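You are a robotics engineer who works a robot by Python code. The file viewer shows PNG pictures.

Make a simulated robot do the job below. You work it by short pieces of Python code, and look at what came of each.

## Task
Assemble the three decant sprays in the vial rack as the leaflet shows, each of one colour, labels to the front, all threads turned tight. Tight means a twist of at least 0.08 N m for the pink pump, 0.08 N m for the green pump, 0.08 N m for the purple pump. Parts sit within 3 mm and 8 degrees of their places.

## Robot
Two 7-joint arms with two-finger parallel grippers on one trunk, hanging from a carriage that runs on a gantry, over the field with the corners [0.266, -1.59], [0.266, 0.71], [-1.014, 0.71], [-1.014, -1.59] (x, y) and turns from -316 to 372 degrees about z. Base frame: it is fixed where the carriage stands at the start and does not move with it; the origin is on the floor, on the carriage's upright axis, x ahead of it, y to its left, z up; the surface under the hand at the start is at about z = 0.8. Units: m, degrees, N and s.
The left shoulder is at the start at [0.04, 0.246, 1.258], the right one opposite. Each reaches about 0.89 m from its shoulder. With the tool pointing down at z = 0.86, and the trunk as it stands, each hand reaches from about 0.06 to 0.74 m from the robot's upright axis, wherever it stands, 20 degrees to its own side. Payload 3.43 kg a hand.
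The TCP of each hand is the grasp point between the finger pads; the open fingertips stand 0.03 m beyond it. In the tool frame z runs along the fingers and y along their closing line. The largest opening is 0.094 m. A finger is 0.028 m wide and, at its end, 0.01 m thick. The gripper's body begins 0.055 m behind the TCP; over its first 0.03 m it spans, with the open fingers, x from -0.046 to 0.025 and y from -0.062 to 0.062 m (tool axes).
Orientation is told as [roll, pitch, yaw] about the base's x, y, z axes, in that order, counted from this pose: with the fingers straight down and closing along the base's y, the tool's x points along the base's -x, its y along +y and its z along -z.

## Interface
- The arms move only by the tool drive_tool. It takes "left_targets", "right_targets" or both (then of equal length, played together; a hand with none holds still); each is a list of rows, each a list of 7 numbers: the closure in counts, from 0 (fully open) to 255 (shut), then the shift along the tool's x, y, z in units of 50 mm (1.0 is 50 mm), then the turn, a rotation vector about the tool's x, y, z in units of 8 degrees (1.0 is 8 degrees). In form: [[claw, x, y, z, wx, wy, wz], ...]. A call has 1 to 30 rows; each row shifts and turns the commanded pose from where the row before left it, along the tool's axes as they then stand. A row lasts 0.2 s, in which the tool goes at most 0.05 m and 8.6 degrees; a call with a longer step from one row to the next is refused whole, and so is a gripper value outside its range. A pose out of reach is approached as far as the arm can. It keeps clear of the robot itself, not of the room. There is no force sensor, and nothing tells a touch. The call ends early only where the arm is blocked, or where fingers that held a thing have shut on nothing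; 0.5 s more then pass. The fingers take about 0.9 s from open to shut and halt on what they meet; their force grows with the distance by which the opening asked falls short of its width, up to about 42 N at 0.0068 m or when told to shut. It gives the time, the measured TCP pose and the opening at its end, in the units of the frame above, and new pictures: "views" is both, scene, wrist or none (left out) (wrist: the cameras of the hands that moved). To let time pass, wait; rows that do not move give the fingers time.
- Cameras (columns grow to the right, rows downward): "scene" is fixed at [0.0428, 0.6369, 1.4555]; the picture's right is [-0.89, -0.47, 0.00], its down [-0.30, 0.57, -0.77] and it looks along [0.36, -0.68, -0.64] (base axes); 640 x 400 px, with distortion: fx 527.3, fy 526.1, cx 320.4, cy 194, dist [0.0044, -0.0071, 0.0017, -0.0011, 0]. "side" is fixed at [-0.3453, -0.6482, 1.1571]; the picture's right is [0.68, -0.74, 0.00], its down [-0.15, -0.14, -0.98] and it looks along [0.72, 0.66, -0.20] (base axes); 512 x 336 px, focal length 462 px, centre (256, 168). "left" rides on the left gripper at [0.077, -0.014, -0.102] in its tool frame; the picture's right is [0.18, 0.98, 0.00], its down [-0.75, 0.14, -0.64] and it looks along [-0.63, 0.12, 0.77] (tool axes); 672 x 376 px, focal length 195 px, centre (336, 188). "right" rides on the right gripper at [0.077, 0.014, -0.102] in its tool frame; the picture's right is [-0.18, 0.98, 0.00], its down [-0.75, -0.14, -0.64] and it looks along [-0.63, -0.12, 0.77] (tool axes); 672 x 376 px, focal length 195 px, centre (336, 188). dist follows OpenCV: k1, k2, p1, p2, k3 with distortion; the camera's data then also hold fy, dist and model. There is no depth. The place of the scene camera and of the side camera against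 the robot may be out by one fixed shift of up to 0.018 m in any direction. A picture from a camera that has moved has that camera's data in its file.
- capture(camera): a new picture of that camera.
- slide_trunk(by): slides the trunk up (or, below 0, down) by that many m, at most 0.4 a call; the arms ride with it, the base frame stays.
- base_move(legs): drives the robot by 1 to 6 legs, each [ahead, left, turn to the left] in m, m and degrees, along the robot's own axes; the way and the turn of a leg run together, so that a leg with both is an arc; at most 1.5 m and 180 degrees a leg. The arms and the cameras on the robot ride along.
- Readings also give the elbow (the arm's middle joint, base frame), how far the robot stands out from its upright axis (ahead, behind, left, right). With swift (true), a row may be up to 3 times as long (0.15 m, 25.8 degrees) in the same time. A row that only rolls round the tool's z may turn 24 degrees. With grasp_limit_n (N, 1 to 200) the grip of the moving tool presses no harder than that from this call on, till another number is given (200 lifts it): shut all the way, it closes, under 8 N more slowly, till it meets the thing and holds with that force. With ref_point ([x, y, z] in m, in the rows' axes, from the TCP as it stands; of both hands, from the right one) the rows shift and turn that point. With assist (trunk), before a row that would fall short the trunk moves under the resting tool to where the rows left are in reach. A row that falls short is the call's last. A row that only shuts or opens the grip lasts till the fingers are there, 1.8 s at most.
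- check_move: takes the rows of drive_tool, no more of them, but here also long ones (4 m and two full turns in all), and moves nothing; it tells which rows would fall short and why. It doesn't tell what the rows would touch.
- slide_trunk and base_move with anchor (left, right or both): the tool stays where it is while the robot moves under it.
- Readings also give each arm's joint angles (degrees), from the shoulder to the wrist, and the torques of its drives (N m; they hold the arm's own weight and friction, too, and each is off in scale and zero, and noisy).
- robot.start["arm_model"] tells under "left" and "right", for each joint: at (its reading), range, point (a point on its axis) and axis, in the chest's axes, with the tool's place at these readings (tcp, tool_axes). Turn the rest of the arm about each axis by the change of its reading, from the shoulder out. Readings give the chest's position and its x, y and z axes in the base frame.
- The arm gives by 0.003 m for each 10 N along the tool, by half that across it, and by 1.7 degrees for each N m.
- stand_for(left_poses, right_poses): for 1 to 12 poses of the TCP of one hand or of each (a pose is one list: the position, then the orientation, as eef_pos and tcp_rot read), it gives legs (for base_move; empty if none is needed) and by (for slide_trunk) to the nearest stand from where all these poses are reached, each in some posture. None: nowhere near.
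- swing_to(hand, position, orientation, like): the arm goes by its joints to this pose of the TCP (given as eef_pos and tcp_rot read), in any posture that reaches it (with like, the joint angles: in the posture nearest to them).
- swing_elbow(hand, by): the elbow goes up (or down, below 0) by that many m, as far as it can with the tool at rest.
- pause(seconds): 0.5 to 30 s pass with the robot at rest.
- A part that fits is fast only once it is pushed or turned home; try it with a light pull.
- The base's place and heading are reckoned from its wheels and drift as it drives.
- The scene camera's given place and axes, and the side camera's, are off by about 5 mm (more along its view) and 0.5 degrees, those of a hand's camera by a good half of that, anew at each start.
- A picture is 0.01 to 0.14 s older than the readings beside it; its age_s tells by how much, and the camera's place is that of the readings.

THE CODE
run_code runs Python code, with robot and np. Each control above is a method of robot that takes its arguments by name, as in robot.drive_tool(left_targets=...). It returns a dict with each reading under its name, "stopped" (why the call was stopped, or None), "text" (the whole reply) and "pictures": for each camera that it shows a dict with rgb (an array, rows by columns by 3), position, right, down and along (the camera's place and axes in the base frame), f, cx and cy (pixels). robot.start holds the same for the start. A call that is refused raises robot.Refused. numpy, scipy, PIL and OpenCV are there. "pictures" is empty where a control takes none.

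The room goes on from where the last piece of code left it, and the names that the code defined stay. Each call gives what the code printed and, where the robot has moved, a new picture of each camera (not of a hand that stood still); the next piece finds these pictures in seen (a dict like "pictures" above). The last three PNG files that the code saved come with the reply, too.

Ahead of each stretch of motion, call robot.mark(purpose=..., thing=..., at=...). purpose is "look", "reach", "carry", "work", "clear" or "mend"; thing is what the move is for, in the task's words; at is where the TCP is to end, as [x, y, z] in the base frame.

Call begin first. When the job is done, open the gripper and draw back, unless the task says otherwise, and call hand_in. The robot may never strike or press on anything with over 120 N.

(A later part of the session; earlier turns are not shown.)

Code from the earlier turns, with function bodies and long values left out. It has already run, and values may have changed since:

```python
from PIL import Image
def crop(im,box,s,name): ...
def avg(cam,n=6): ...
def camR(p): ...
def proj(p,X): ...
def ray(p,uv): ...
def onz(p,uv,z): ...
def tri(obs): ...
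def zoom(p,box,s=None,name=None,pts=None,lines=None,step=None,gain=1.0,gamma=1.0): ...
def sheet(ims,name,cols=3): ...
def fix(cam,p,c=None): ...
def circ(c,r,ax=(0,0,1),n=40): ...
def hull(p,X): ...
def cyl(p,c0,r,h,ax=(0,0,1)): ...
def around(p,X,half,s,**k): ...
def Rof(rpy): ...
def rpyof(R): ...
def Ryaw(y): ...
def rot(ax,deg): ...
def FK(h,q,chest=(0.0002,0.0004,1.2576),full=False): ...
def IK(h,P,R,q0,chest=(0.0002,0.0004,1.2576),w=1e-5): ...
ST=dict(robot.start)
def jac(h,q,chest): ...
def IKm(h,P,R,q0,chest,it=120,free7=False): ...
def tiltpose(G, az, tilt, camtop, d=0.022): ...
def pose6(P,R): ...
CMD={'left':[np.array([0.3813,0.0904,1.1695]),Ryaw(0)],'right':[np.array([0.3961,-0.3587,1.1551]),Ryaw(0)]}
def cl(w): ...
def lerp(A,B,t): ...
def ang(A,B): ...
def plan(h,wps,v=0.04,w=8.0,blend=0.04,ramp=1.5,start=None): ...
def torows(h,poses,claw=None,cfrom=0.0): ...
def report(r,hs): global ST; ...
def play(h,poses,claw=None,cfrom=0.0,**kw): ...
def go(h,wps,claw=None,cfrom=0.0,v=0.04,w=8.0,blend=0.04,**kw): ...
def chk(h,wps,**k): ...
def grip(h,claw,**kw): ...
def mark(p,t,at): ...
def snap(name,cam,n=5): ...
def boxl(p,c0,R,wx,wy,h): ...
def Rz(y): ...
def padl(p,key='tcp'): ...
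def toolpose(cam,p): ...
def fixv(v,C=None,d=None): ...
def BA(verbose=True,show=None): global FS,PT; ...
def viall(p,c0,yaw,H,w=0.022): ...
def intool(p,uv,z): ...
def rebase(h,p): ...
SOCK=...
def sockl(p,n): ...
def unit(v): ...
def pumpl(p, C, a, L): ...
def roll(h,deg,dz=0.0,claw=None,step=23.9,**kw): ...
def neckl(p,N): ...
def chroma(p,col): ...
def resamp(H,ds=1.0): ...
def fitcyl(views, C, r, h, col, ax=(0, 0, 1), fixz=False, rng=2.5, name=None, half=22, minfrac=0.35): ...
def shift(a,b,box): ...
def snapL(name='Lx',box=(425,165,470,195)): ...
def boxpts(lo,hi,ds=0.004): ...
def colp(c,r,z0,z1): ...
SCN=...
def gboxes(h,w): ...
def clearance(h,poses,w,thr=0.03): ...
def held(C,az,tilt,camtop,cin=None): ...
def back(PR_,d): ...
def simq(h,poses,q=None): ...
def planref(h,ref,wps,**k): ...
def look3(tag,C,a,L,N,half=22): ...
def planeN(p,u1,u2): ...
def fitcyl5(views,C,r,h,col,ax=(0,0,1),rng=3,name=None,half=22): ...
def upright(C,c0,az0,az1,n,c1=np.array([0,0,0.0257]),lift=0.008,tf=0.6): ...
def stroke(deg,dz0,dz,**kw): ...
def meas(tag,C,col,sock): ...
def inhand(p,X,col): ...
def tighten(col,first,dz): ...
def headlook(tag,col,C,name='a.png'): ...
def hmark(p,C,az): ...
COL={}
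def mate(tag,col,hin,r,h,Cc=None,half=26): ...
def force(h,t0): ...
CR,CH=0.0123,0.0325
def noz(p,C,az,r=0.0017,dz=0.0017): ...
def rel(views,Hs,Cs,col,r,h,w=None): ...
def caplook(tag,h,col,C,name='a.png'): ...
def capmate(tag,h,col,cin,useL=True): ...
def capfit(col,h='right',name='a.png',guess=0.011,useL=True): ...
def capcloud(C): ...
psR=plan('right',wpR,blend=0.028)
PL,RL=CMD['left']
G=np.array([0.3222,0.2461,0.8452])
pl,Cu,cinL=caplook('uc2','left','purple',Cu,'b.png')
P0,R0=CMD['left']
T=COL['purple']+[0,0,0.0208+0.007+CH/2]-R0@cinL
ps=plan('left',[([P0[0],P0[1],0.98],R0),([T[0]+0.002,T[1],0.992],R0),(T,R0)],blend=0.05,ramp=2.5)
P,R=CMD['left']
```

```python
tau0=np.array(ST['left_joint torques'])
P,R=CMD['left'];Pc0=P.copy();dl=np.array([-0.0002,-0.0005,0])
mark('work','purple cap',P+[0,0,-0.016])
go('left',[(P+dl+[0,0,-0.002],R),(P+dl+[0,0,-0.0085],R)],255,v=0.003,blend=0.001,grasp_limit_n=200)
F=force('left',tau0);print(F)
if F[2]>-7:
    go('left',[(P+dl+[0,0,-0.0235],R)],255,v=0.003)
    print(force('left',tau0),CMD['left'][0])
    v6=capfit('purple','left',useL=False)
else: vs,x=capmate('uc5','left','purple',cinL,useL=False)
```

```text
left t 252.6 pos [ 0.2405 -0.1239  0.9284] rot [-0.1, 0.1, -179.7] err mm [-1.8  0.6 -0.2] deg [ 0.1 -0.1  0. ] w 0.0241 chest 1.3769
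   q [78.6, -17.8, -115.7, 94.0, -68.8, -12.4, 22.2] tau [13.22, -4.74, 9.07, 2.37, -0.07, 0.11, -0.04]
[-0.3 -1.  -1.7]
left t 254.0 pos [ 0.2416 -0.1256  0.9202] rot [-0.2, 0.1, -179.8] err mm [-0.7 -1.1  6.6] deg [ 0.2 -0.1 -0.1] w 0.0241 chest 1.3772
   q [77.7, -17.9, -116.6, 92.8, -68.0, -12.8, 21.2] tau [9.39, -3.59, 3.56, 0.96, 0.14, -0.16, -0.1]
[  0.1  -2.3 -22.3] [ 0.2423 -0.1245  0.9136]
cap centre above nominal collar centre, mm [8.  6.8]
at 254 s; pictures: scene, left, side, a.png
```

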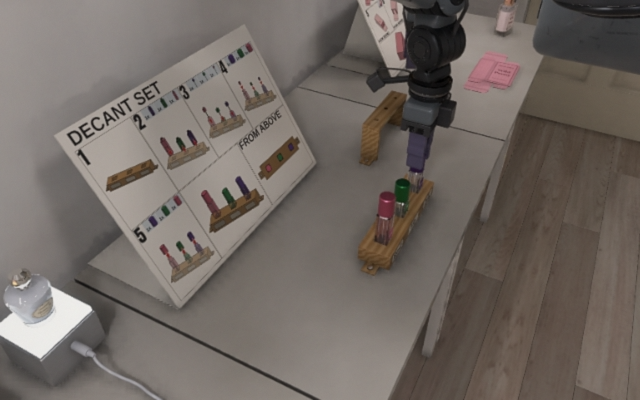

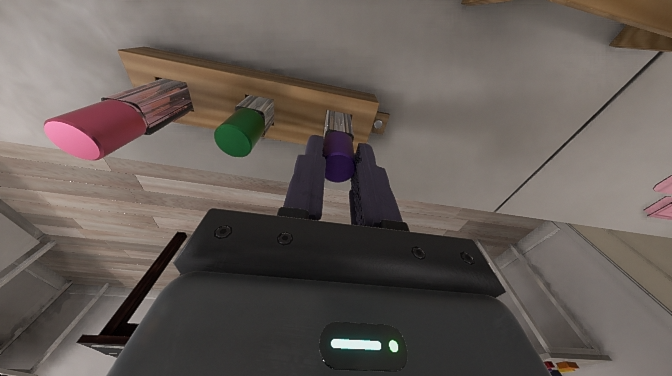

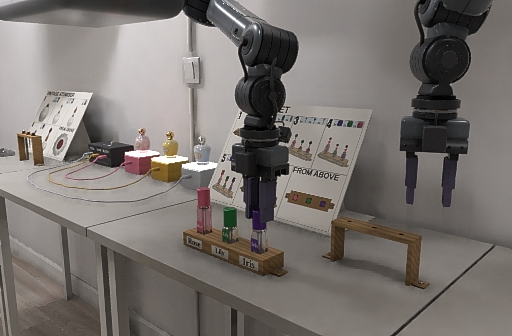

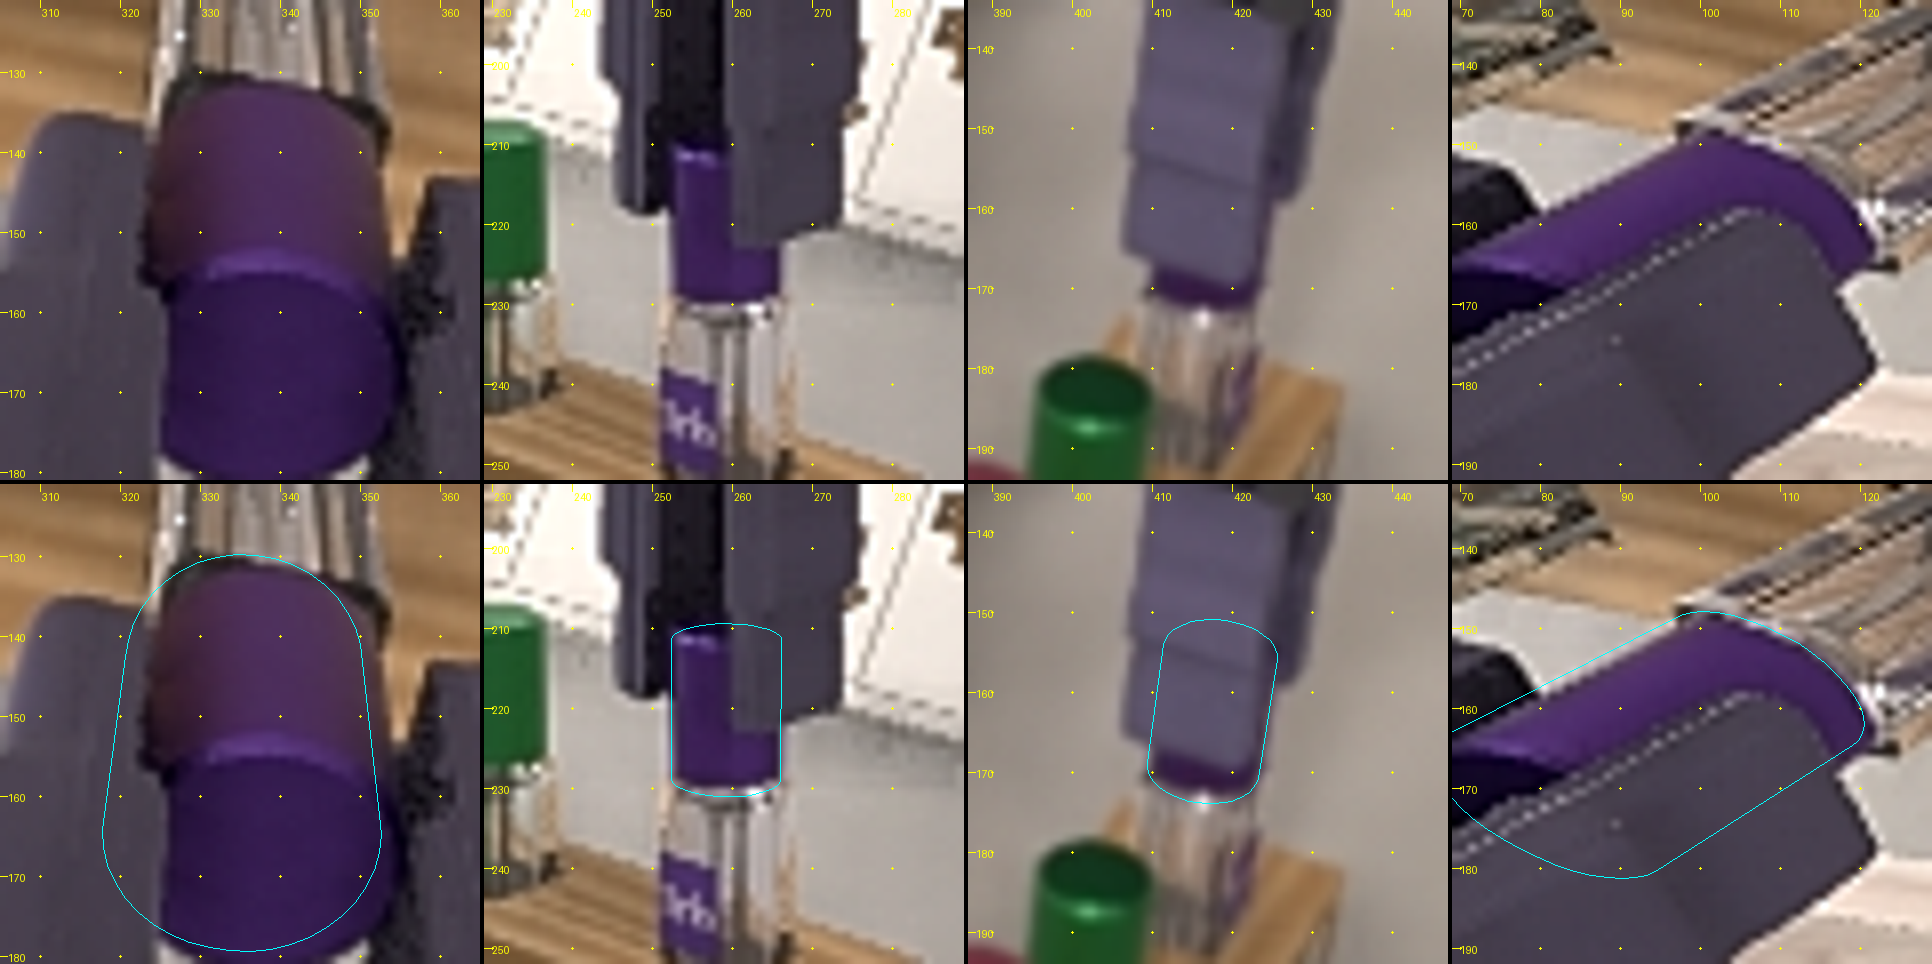

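```python
P,R=CMD['left']
mark('work','purple cap',[P[0],P[1],0.9242])
go('left',[([P[0],P[1],0.9242],R)],255,v=0.005)
p=snap('uc7','left',8);l=snap('rx2','right',8);s=snap('sdx','side')
print(p['tcp'][0],force('left',tau0))
X=COL['purple']+[0,0,-0.002]
sheet([around(q,X,30,10,gain=1.6) for q in (v6[3],v6[1],v6[0],l,s,p)],'b.png',3)
```

```text
left t 255.1 pos [ 0.2412 -0.124   0.9244] rot [-0.2, 0.2, -179.7] err mm [-1.1  0.5  0.2] deg [ 0.2 -0.2  0. ] w 0.0241 chest 1.3768
   q [78.2, -17.7, -116.1, 93.4, -68.4, -12.7, 21.7] tau [13.76, -4.48, 9.03, 2.58, -0.23, 0.17, -0.04]
[ 0.2414 -0.1235  0.9235] [-0.1  0.2  0.1]
at 255 s; pictures: scene, left, side, b.png
```

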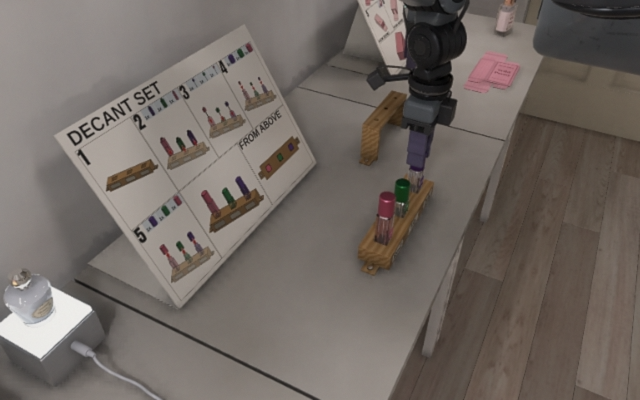

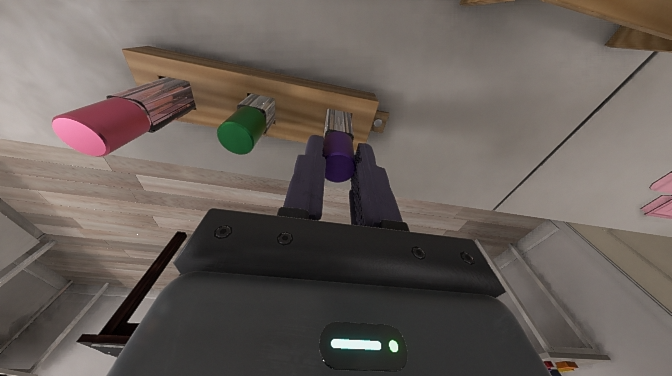

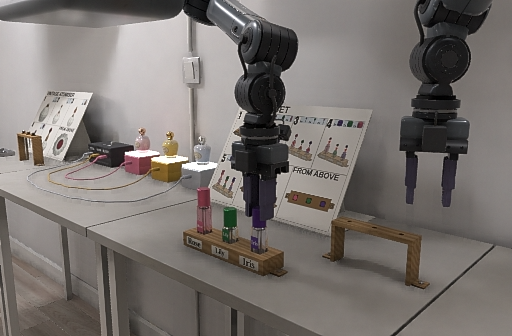

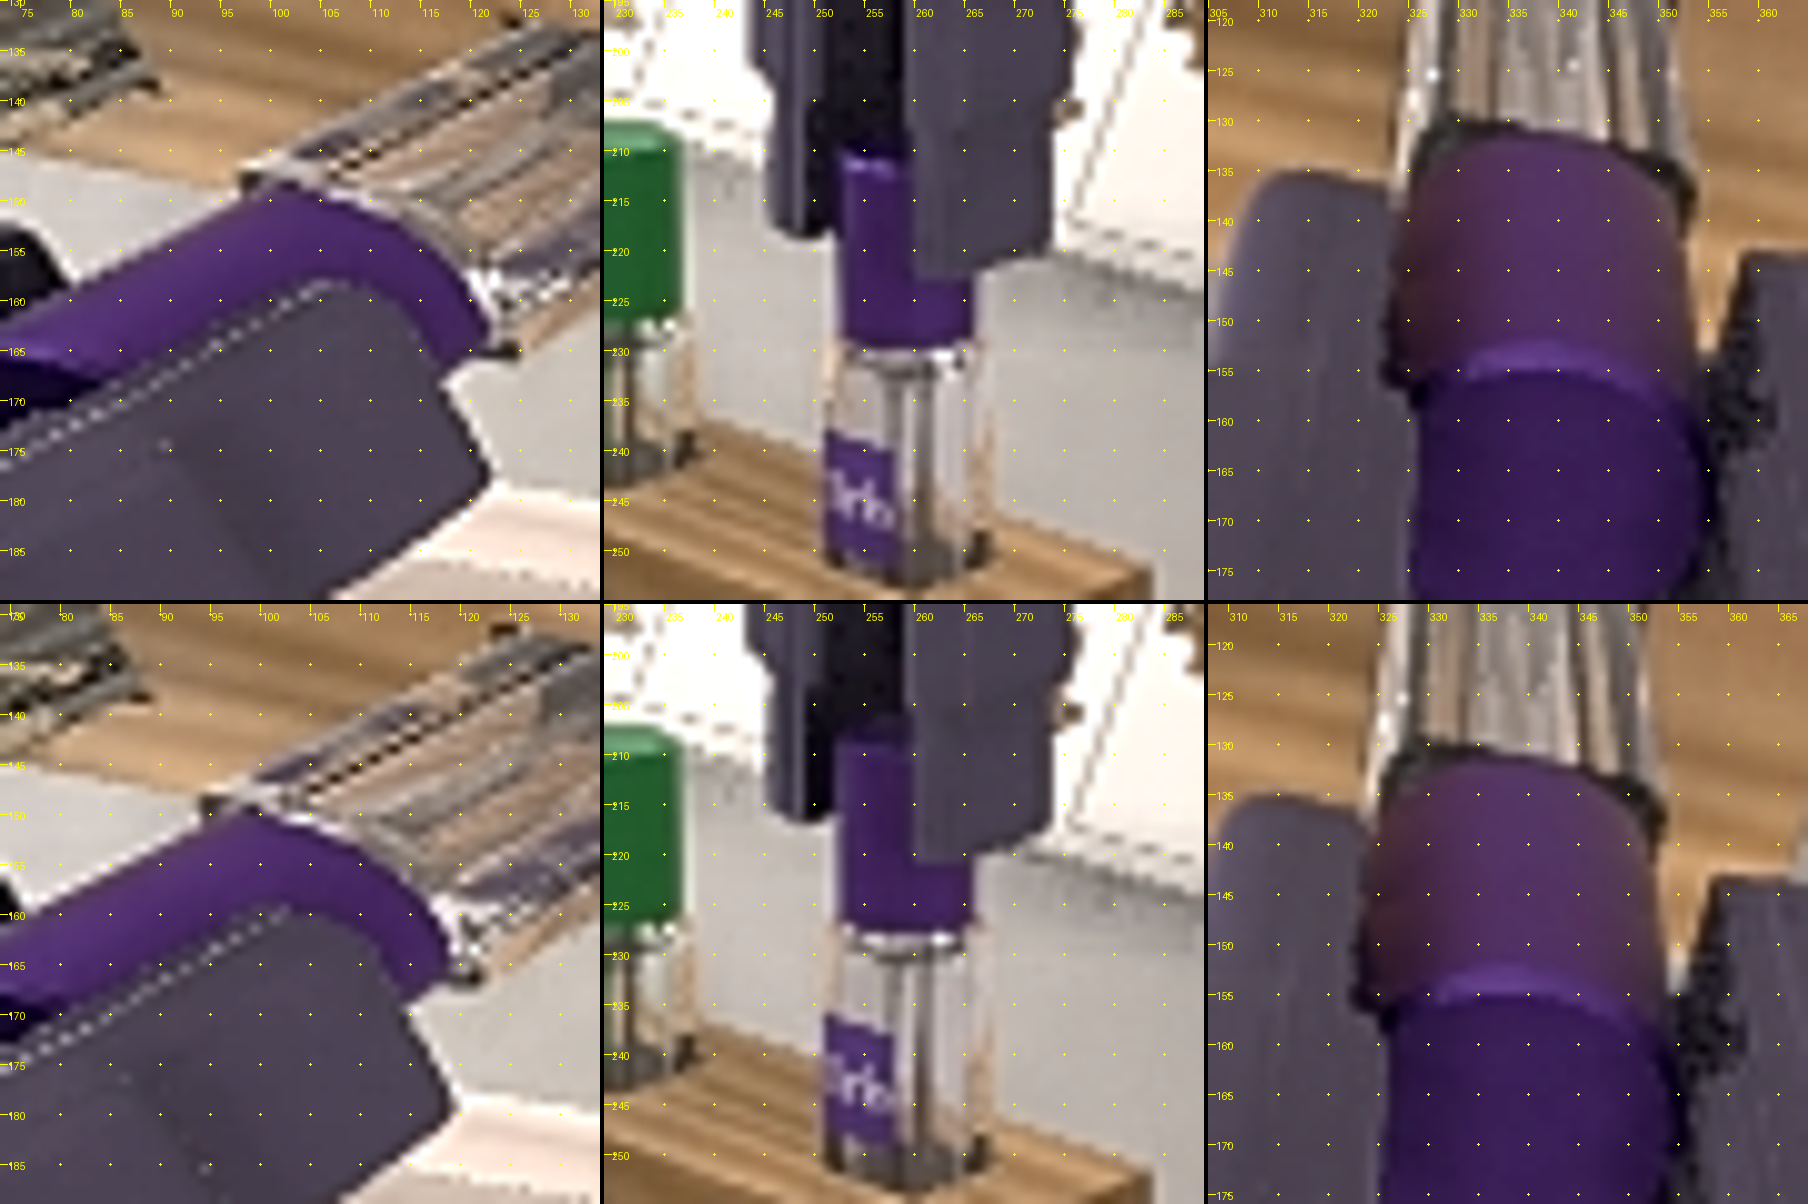

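```python
P,R=CMD['left']
mark('work','purple cap',[P[0],P[1],0.9198])
go('left',[([P[0],P[1],0.9198],R)],255,v=0.004)
print(force('left',tau0))
P,R=CMD['left'];E=[0.30,0.14,1.01]
mark('clear','purple cap',E)
grip('left',cl(0.046))
pf=snap('fin0','left',8)
wp=[([P[0],P[1],0.99],R),(E,R)]
clearance('left',plan('left',wp,blend=0.03,v=0.006),0.046,0.05)
go('left',wp,cl(0.046),blend=0.03)
l=snap('finL','left',10);p=snap('finR','right',10);s=snap('finS','side',12);c=snap('finC','scene',12)
FC={}
for col in COL:
    FC[col]=fitcyl([s,c],COL[col]+[0,0,0.0108],CR,CH,col);print(col,FC[col],'above collar mm',round((FC[col]-COL[col])[2]*1000,1),'socket',SOCK[col])
sheet([zoom(s,(175,175,295,285),s=8,gain=1.4,lines=[cyl(s,FC[k]-[0,0,CH/2],CR,CH) for k in FC]),zoom(c,(345,145,455,280),s=6,gain=1.5,lines=[cyl(c,FC[k]-[0,0,CH/2],CR,CH) for k in FC])],'a.png',2)
sheet([zoom(s,(200,95,380,235),s=6,gain=1.2),zoom(pf,(30,30,400,200),s=2,gain=1.3)],'b.png',2)
```

```text
left t 256.0 pos [ 0.2412 -0.1248  0.9202] rot [-0.3, 0.2, -179.7] err mm [-1.1 -0.3  0.4] deg [ 0.3 -0.2  0. ] w 0.0241 chest 1.377
   q [77.7, -17.8, -116.5, 92.9, -68.1, -12.9, 21.2] tau [12.51, -5.04, 8.32, 2.06, -0.15, 0.1, -0.07]
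[-0.5 -1.7 -5. ]
left t 256.8 pos [ 0.2417 -0.1238  0.919 ] rot [-0.3, 0.2, -179.7] err mm [-0.6  0.7 -0.8] deg [ 0.3 -0.2  0. ] w 0.046 chest 1.3769
   q [77.7, -17.9, -116.6, 92.7, -68.0, -12.9, 21.1] tau [13.57, -5.12, 9.14, 2.93, -0.14, 0.07, -0.01]
57 rows; clearance mm {'greenv': (36.2, 'tip-', 0), 'purplev': (14.7, 'tip-', 0), 'greenh': (35.4, 'tip-', 0), 'purpleh': (15.8, 'tip-', 0), 'pinkc': (50.0, 'tip-', 27), 'greenc': (29.1, 'tip-', 0)}
left t 259.2 pos [0.2991 0.1416 1.0114] rot [-0.2, 0.2, -179.8] err mm [-0.9  1.6  1.4] deg [ 0.2 -0.2 -0.1] w 0.046 chest 1.3767
   q [95.5, 31.2, -118.6, 132.1, -67.3, -13.5, 7.3] tau [15.12, -2.28, 7.4, 2.74, -0.24, 0.17, -0.02]
pink [0.2405 0.0249 0.9014] above collar mm 10.7 socket [0.2416 0.0258 0.828 ]
green [ 0.2411 -0.0495  0.8753] above collar mm 10.2 socket [ 0.2416 -0.0492  0.828 ]
purple [ 0.2408 -0.1237  0.8884] above collar mm 10.2 socket [ 0.2416 -0.1242  0.828 ]
at 259 s; pictures: scene, left, side, a.png
```

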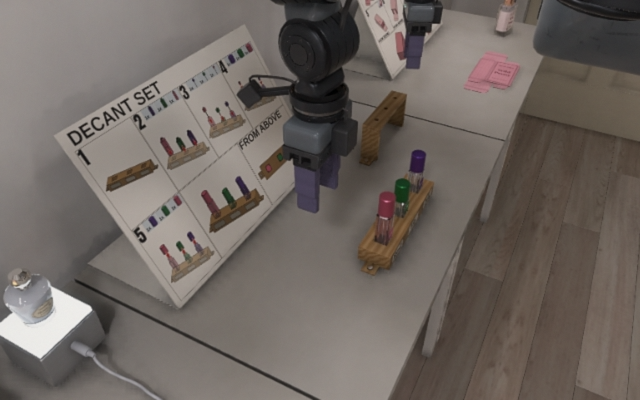

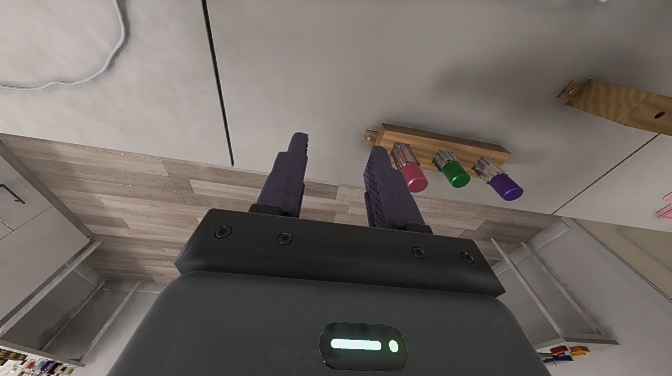

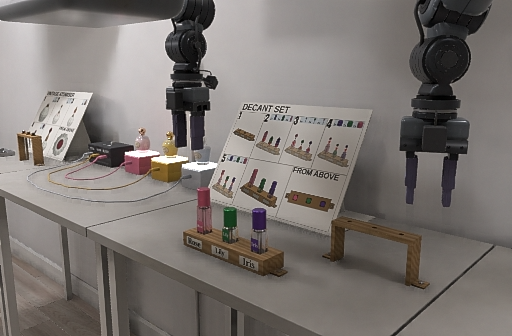

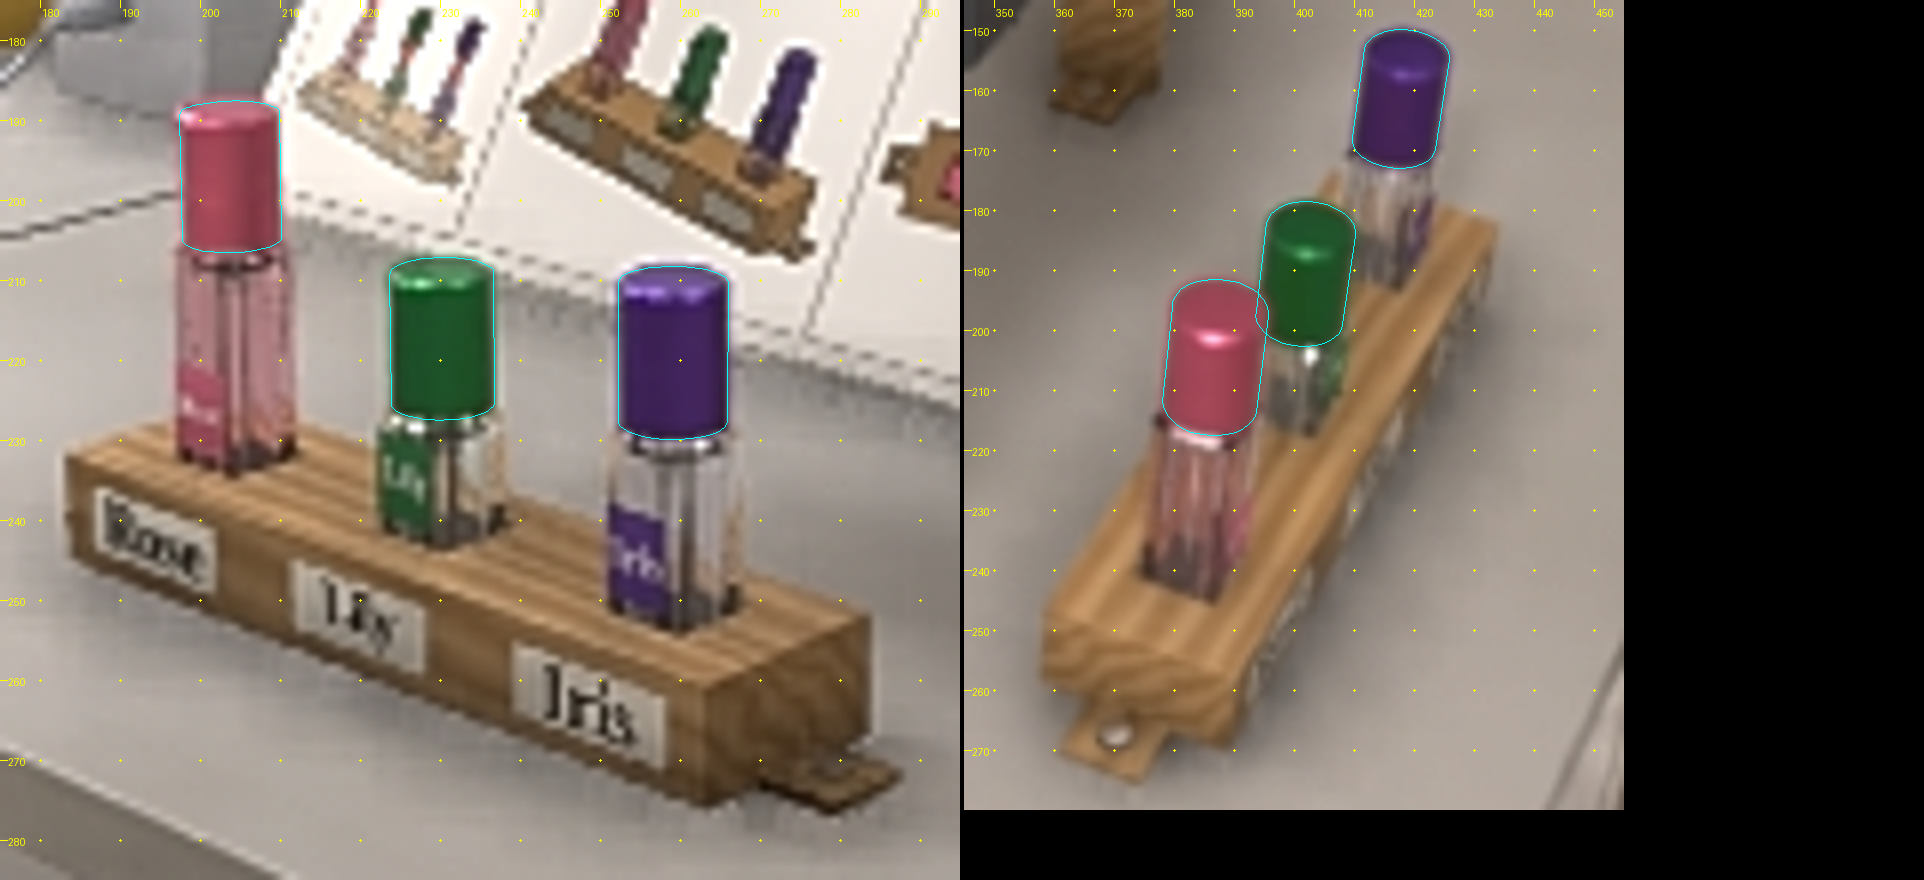

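```python
SH={'pink':0.8833,'green':0.8568,'purple':0.8702}
def sq(q,C,z,a,w=0.01135):
    X=np.array([[1,1],[1,-1],[-1,-1],[-1,1],[1,1]])*w;r=np.radians(a);X=X@np.array([[np.cos(r),np.sin(r)],[-np.sin(r),np.cos(r)]])
    return proj(q,np.c_[X+C[:2],np.full(5,z)])
ims=[]
for col in COL:
    C=fitcyl([pf],FC[col],CR,CH,col,fixz=True,rng=4)
    half=44 if col=='pink' else 30
    ims.append(around(pf,np.r_[C[:2],SH[col]-0.008],half,int(620/2/half),gain=1.6,lines=[sq(pf,C,SH[col],0)]))
sheet(ims,'a.png',3)
S0=robot.start['pictures']
Image.fromarray(np.vstack([np.hstack([S0['scene']['rgb'],c['rgb']]),np.pad(np.hstack([S0['side']['rgb'],s['rgb']]),((0,0),(0,256),(0,0)))]).astype(np.uint8)).save('b.png')
```

```text
at 259 s; pictures: a.png, b.png
```

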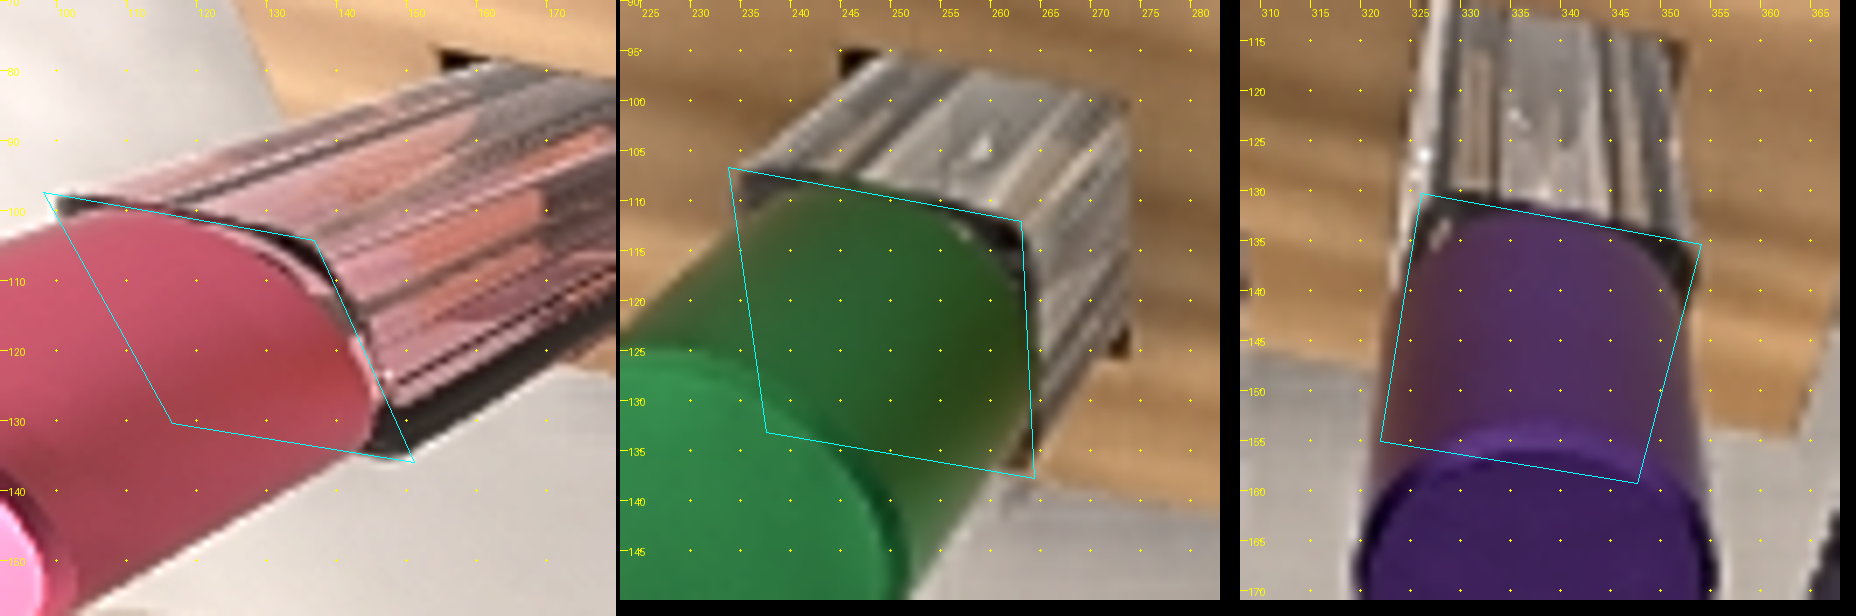

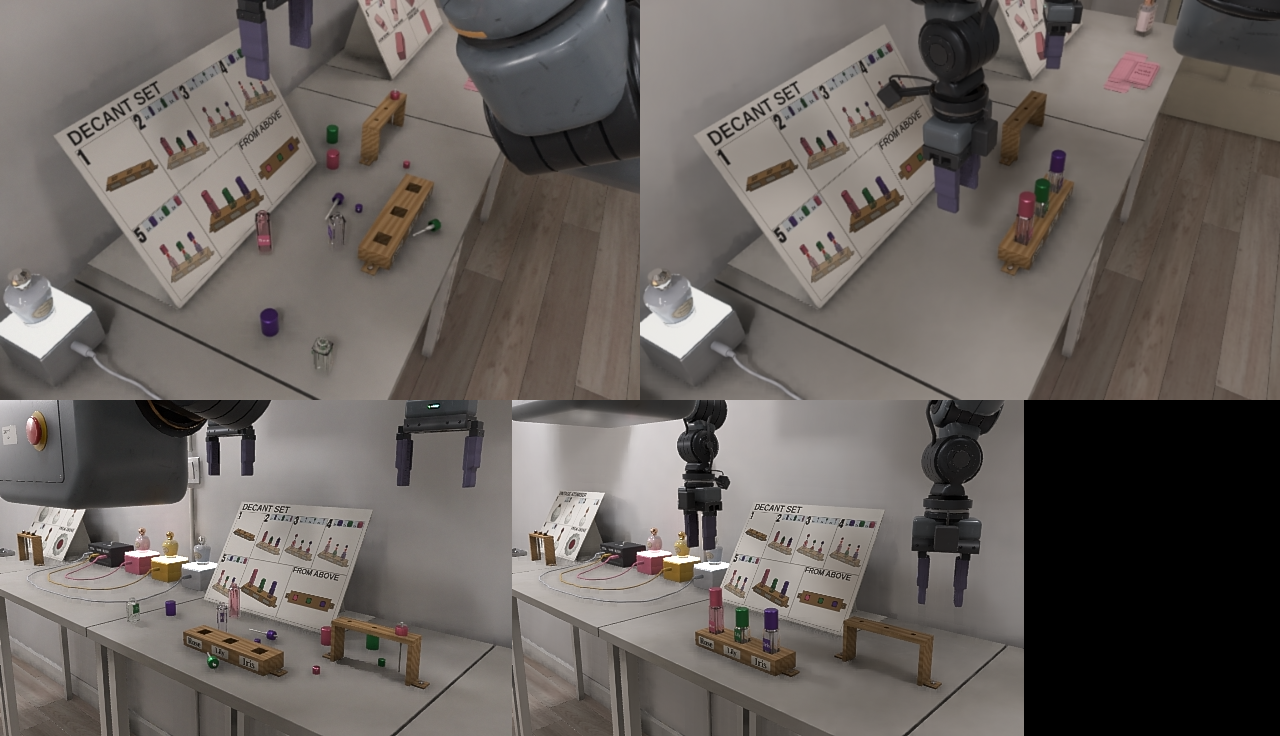

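Request:
hand_in()

```text
Handed in.
```

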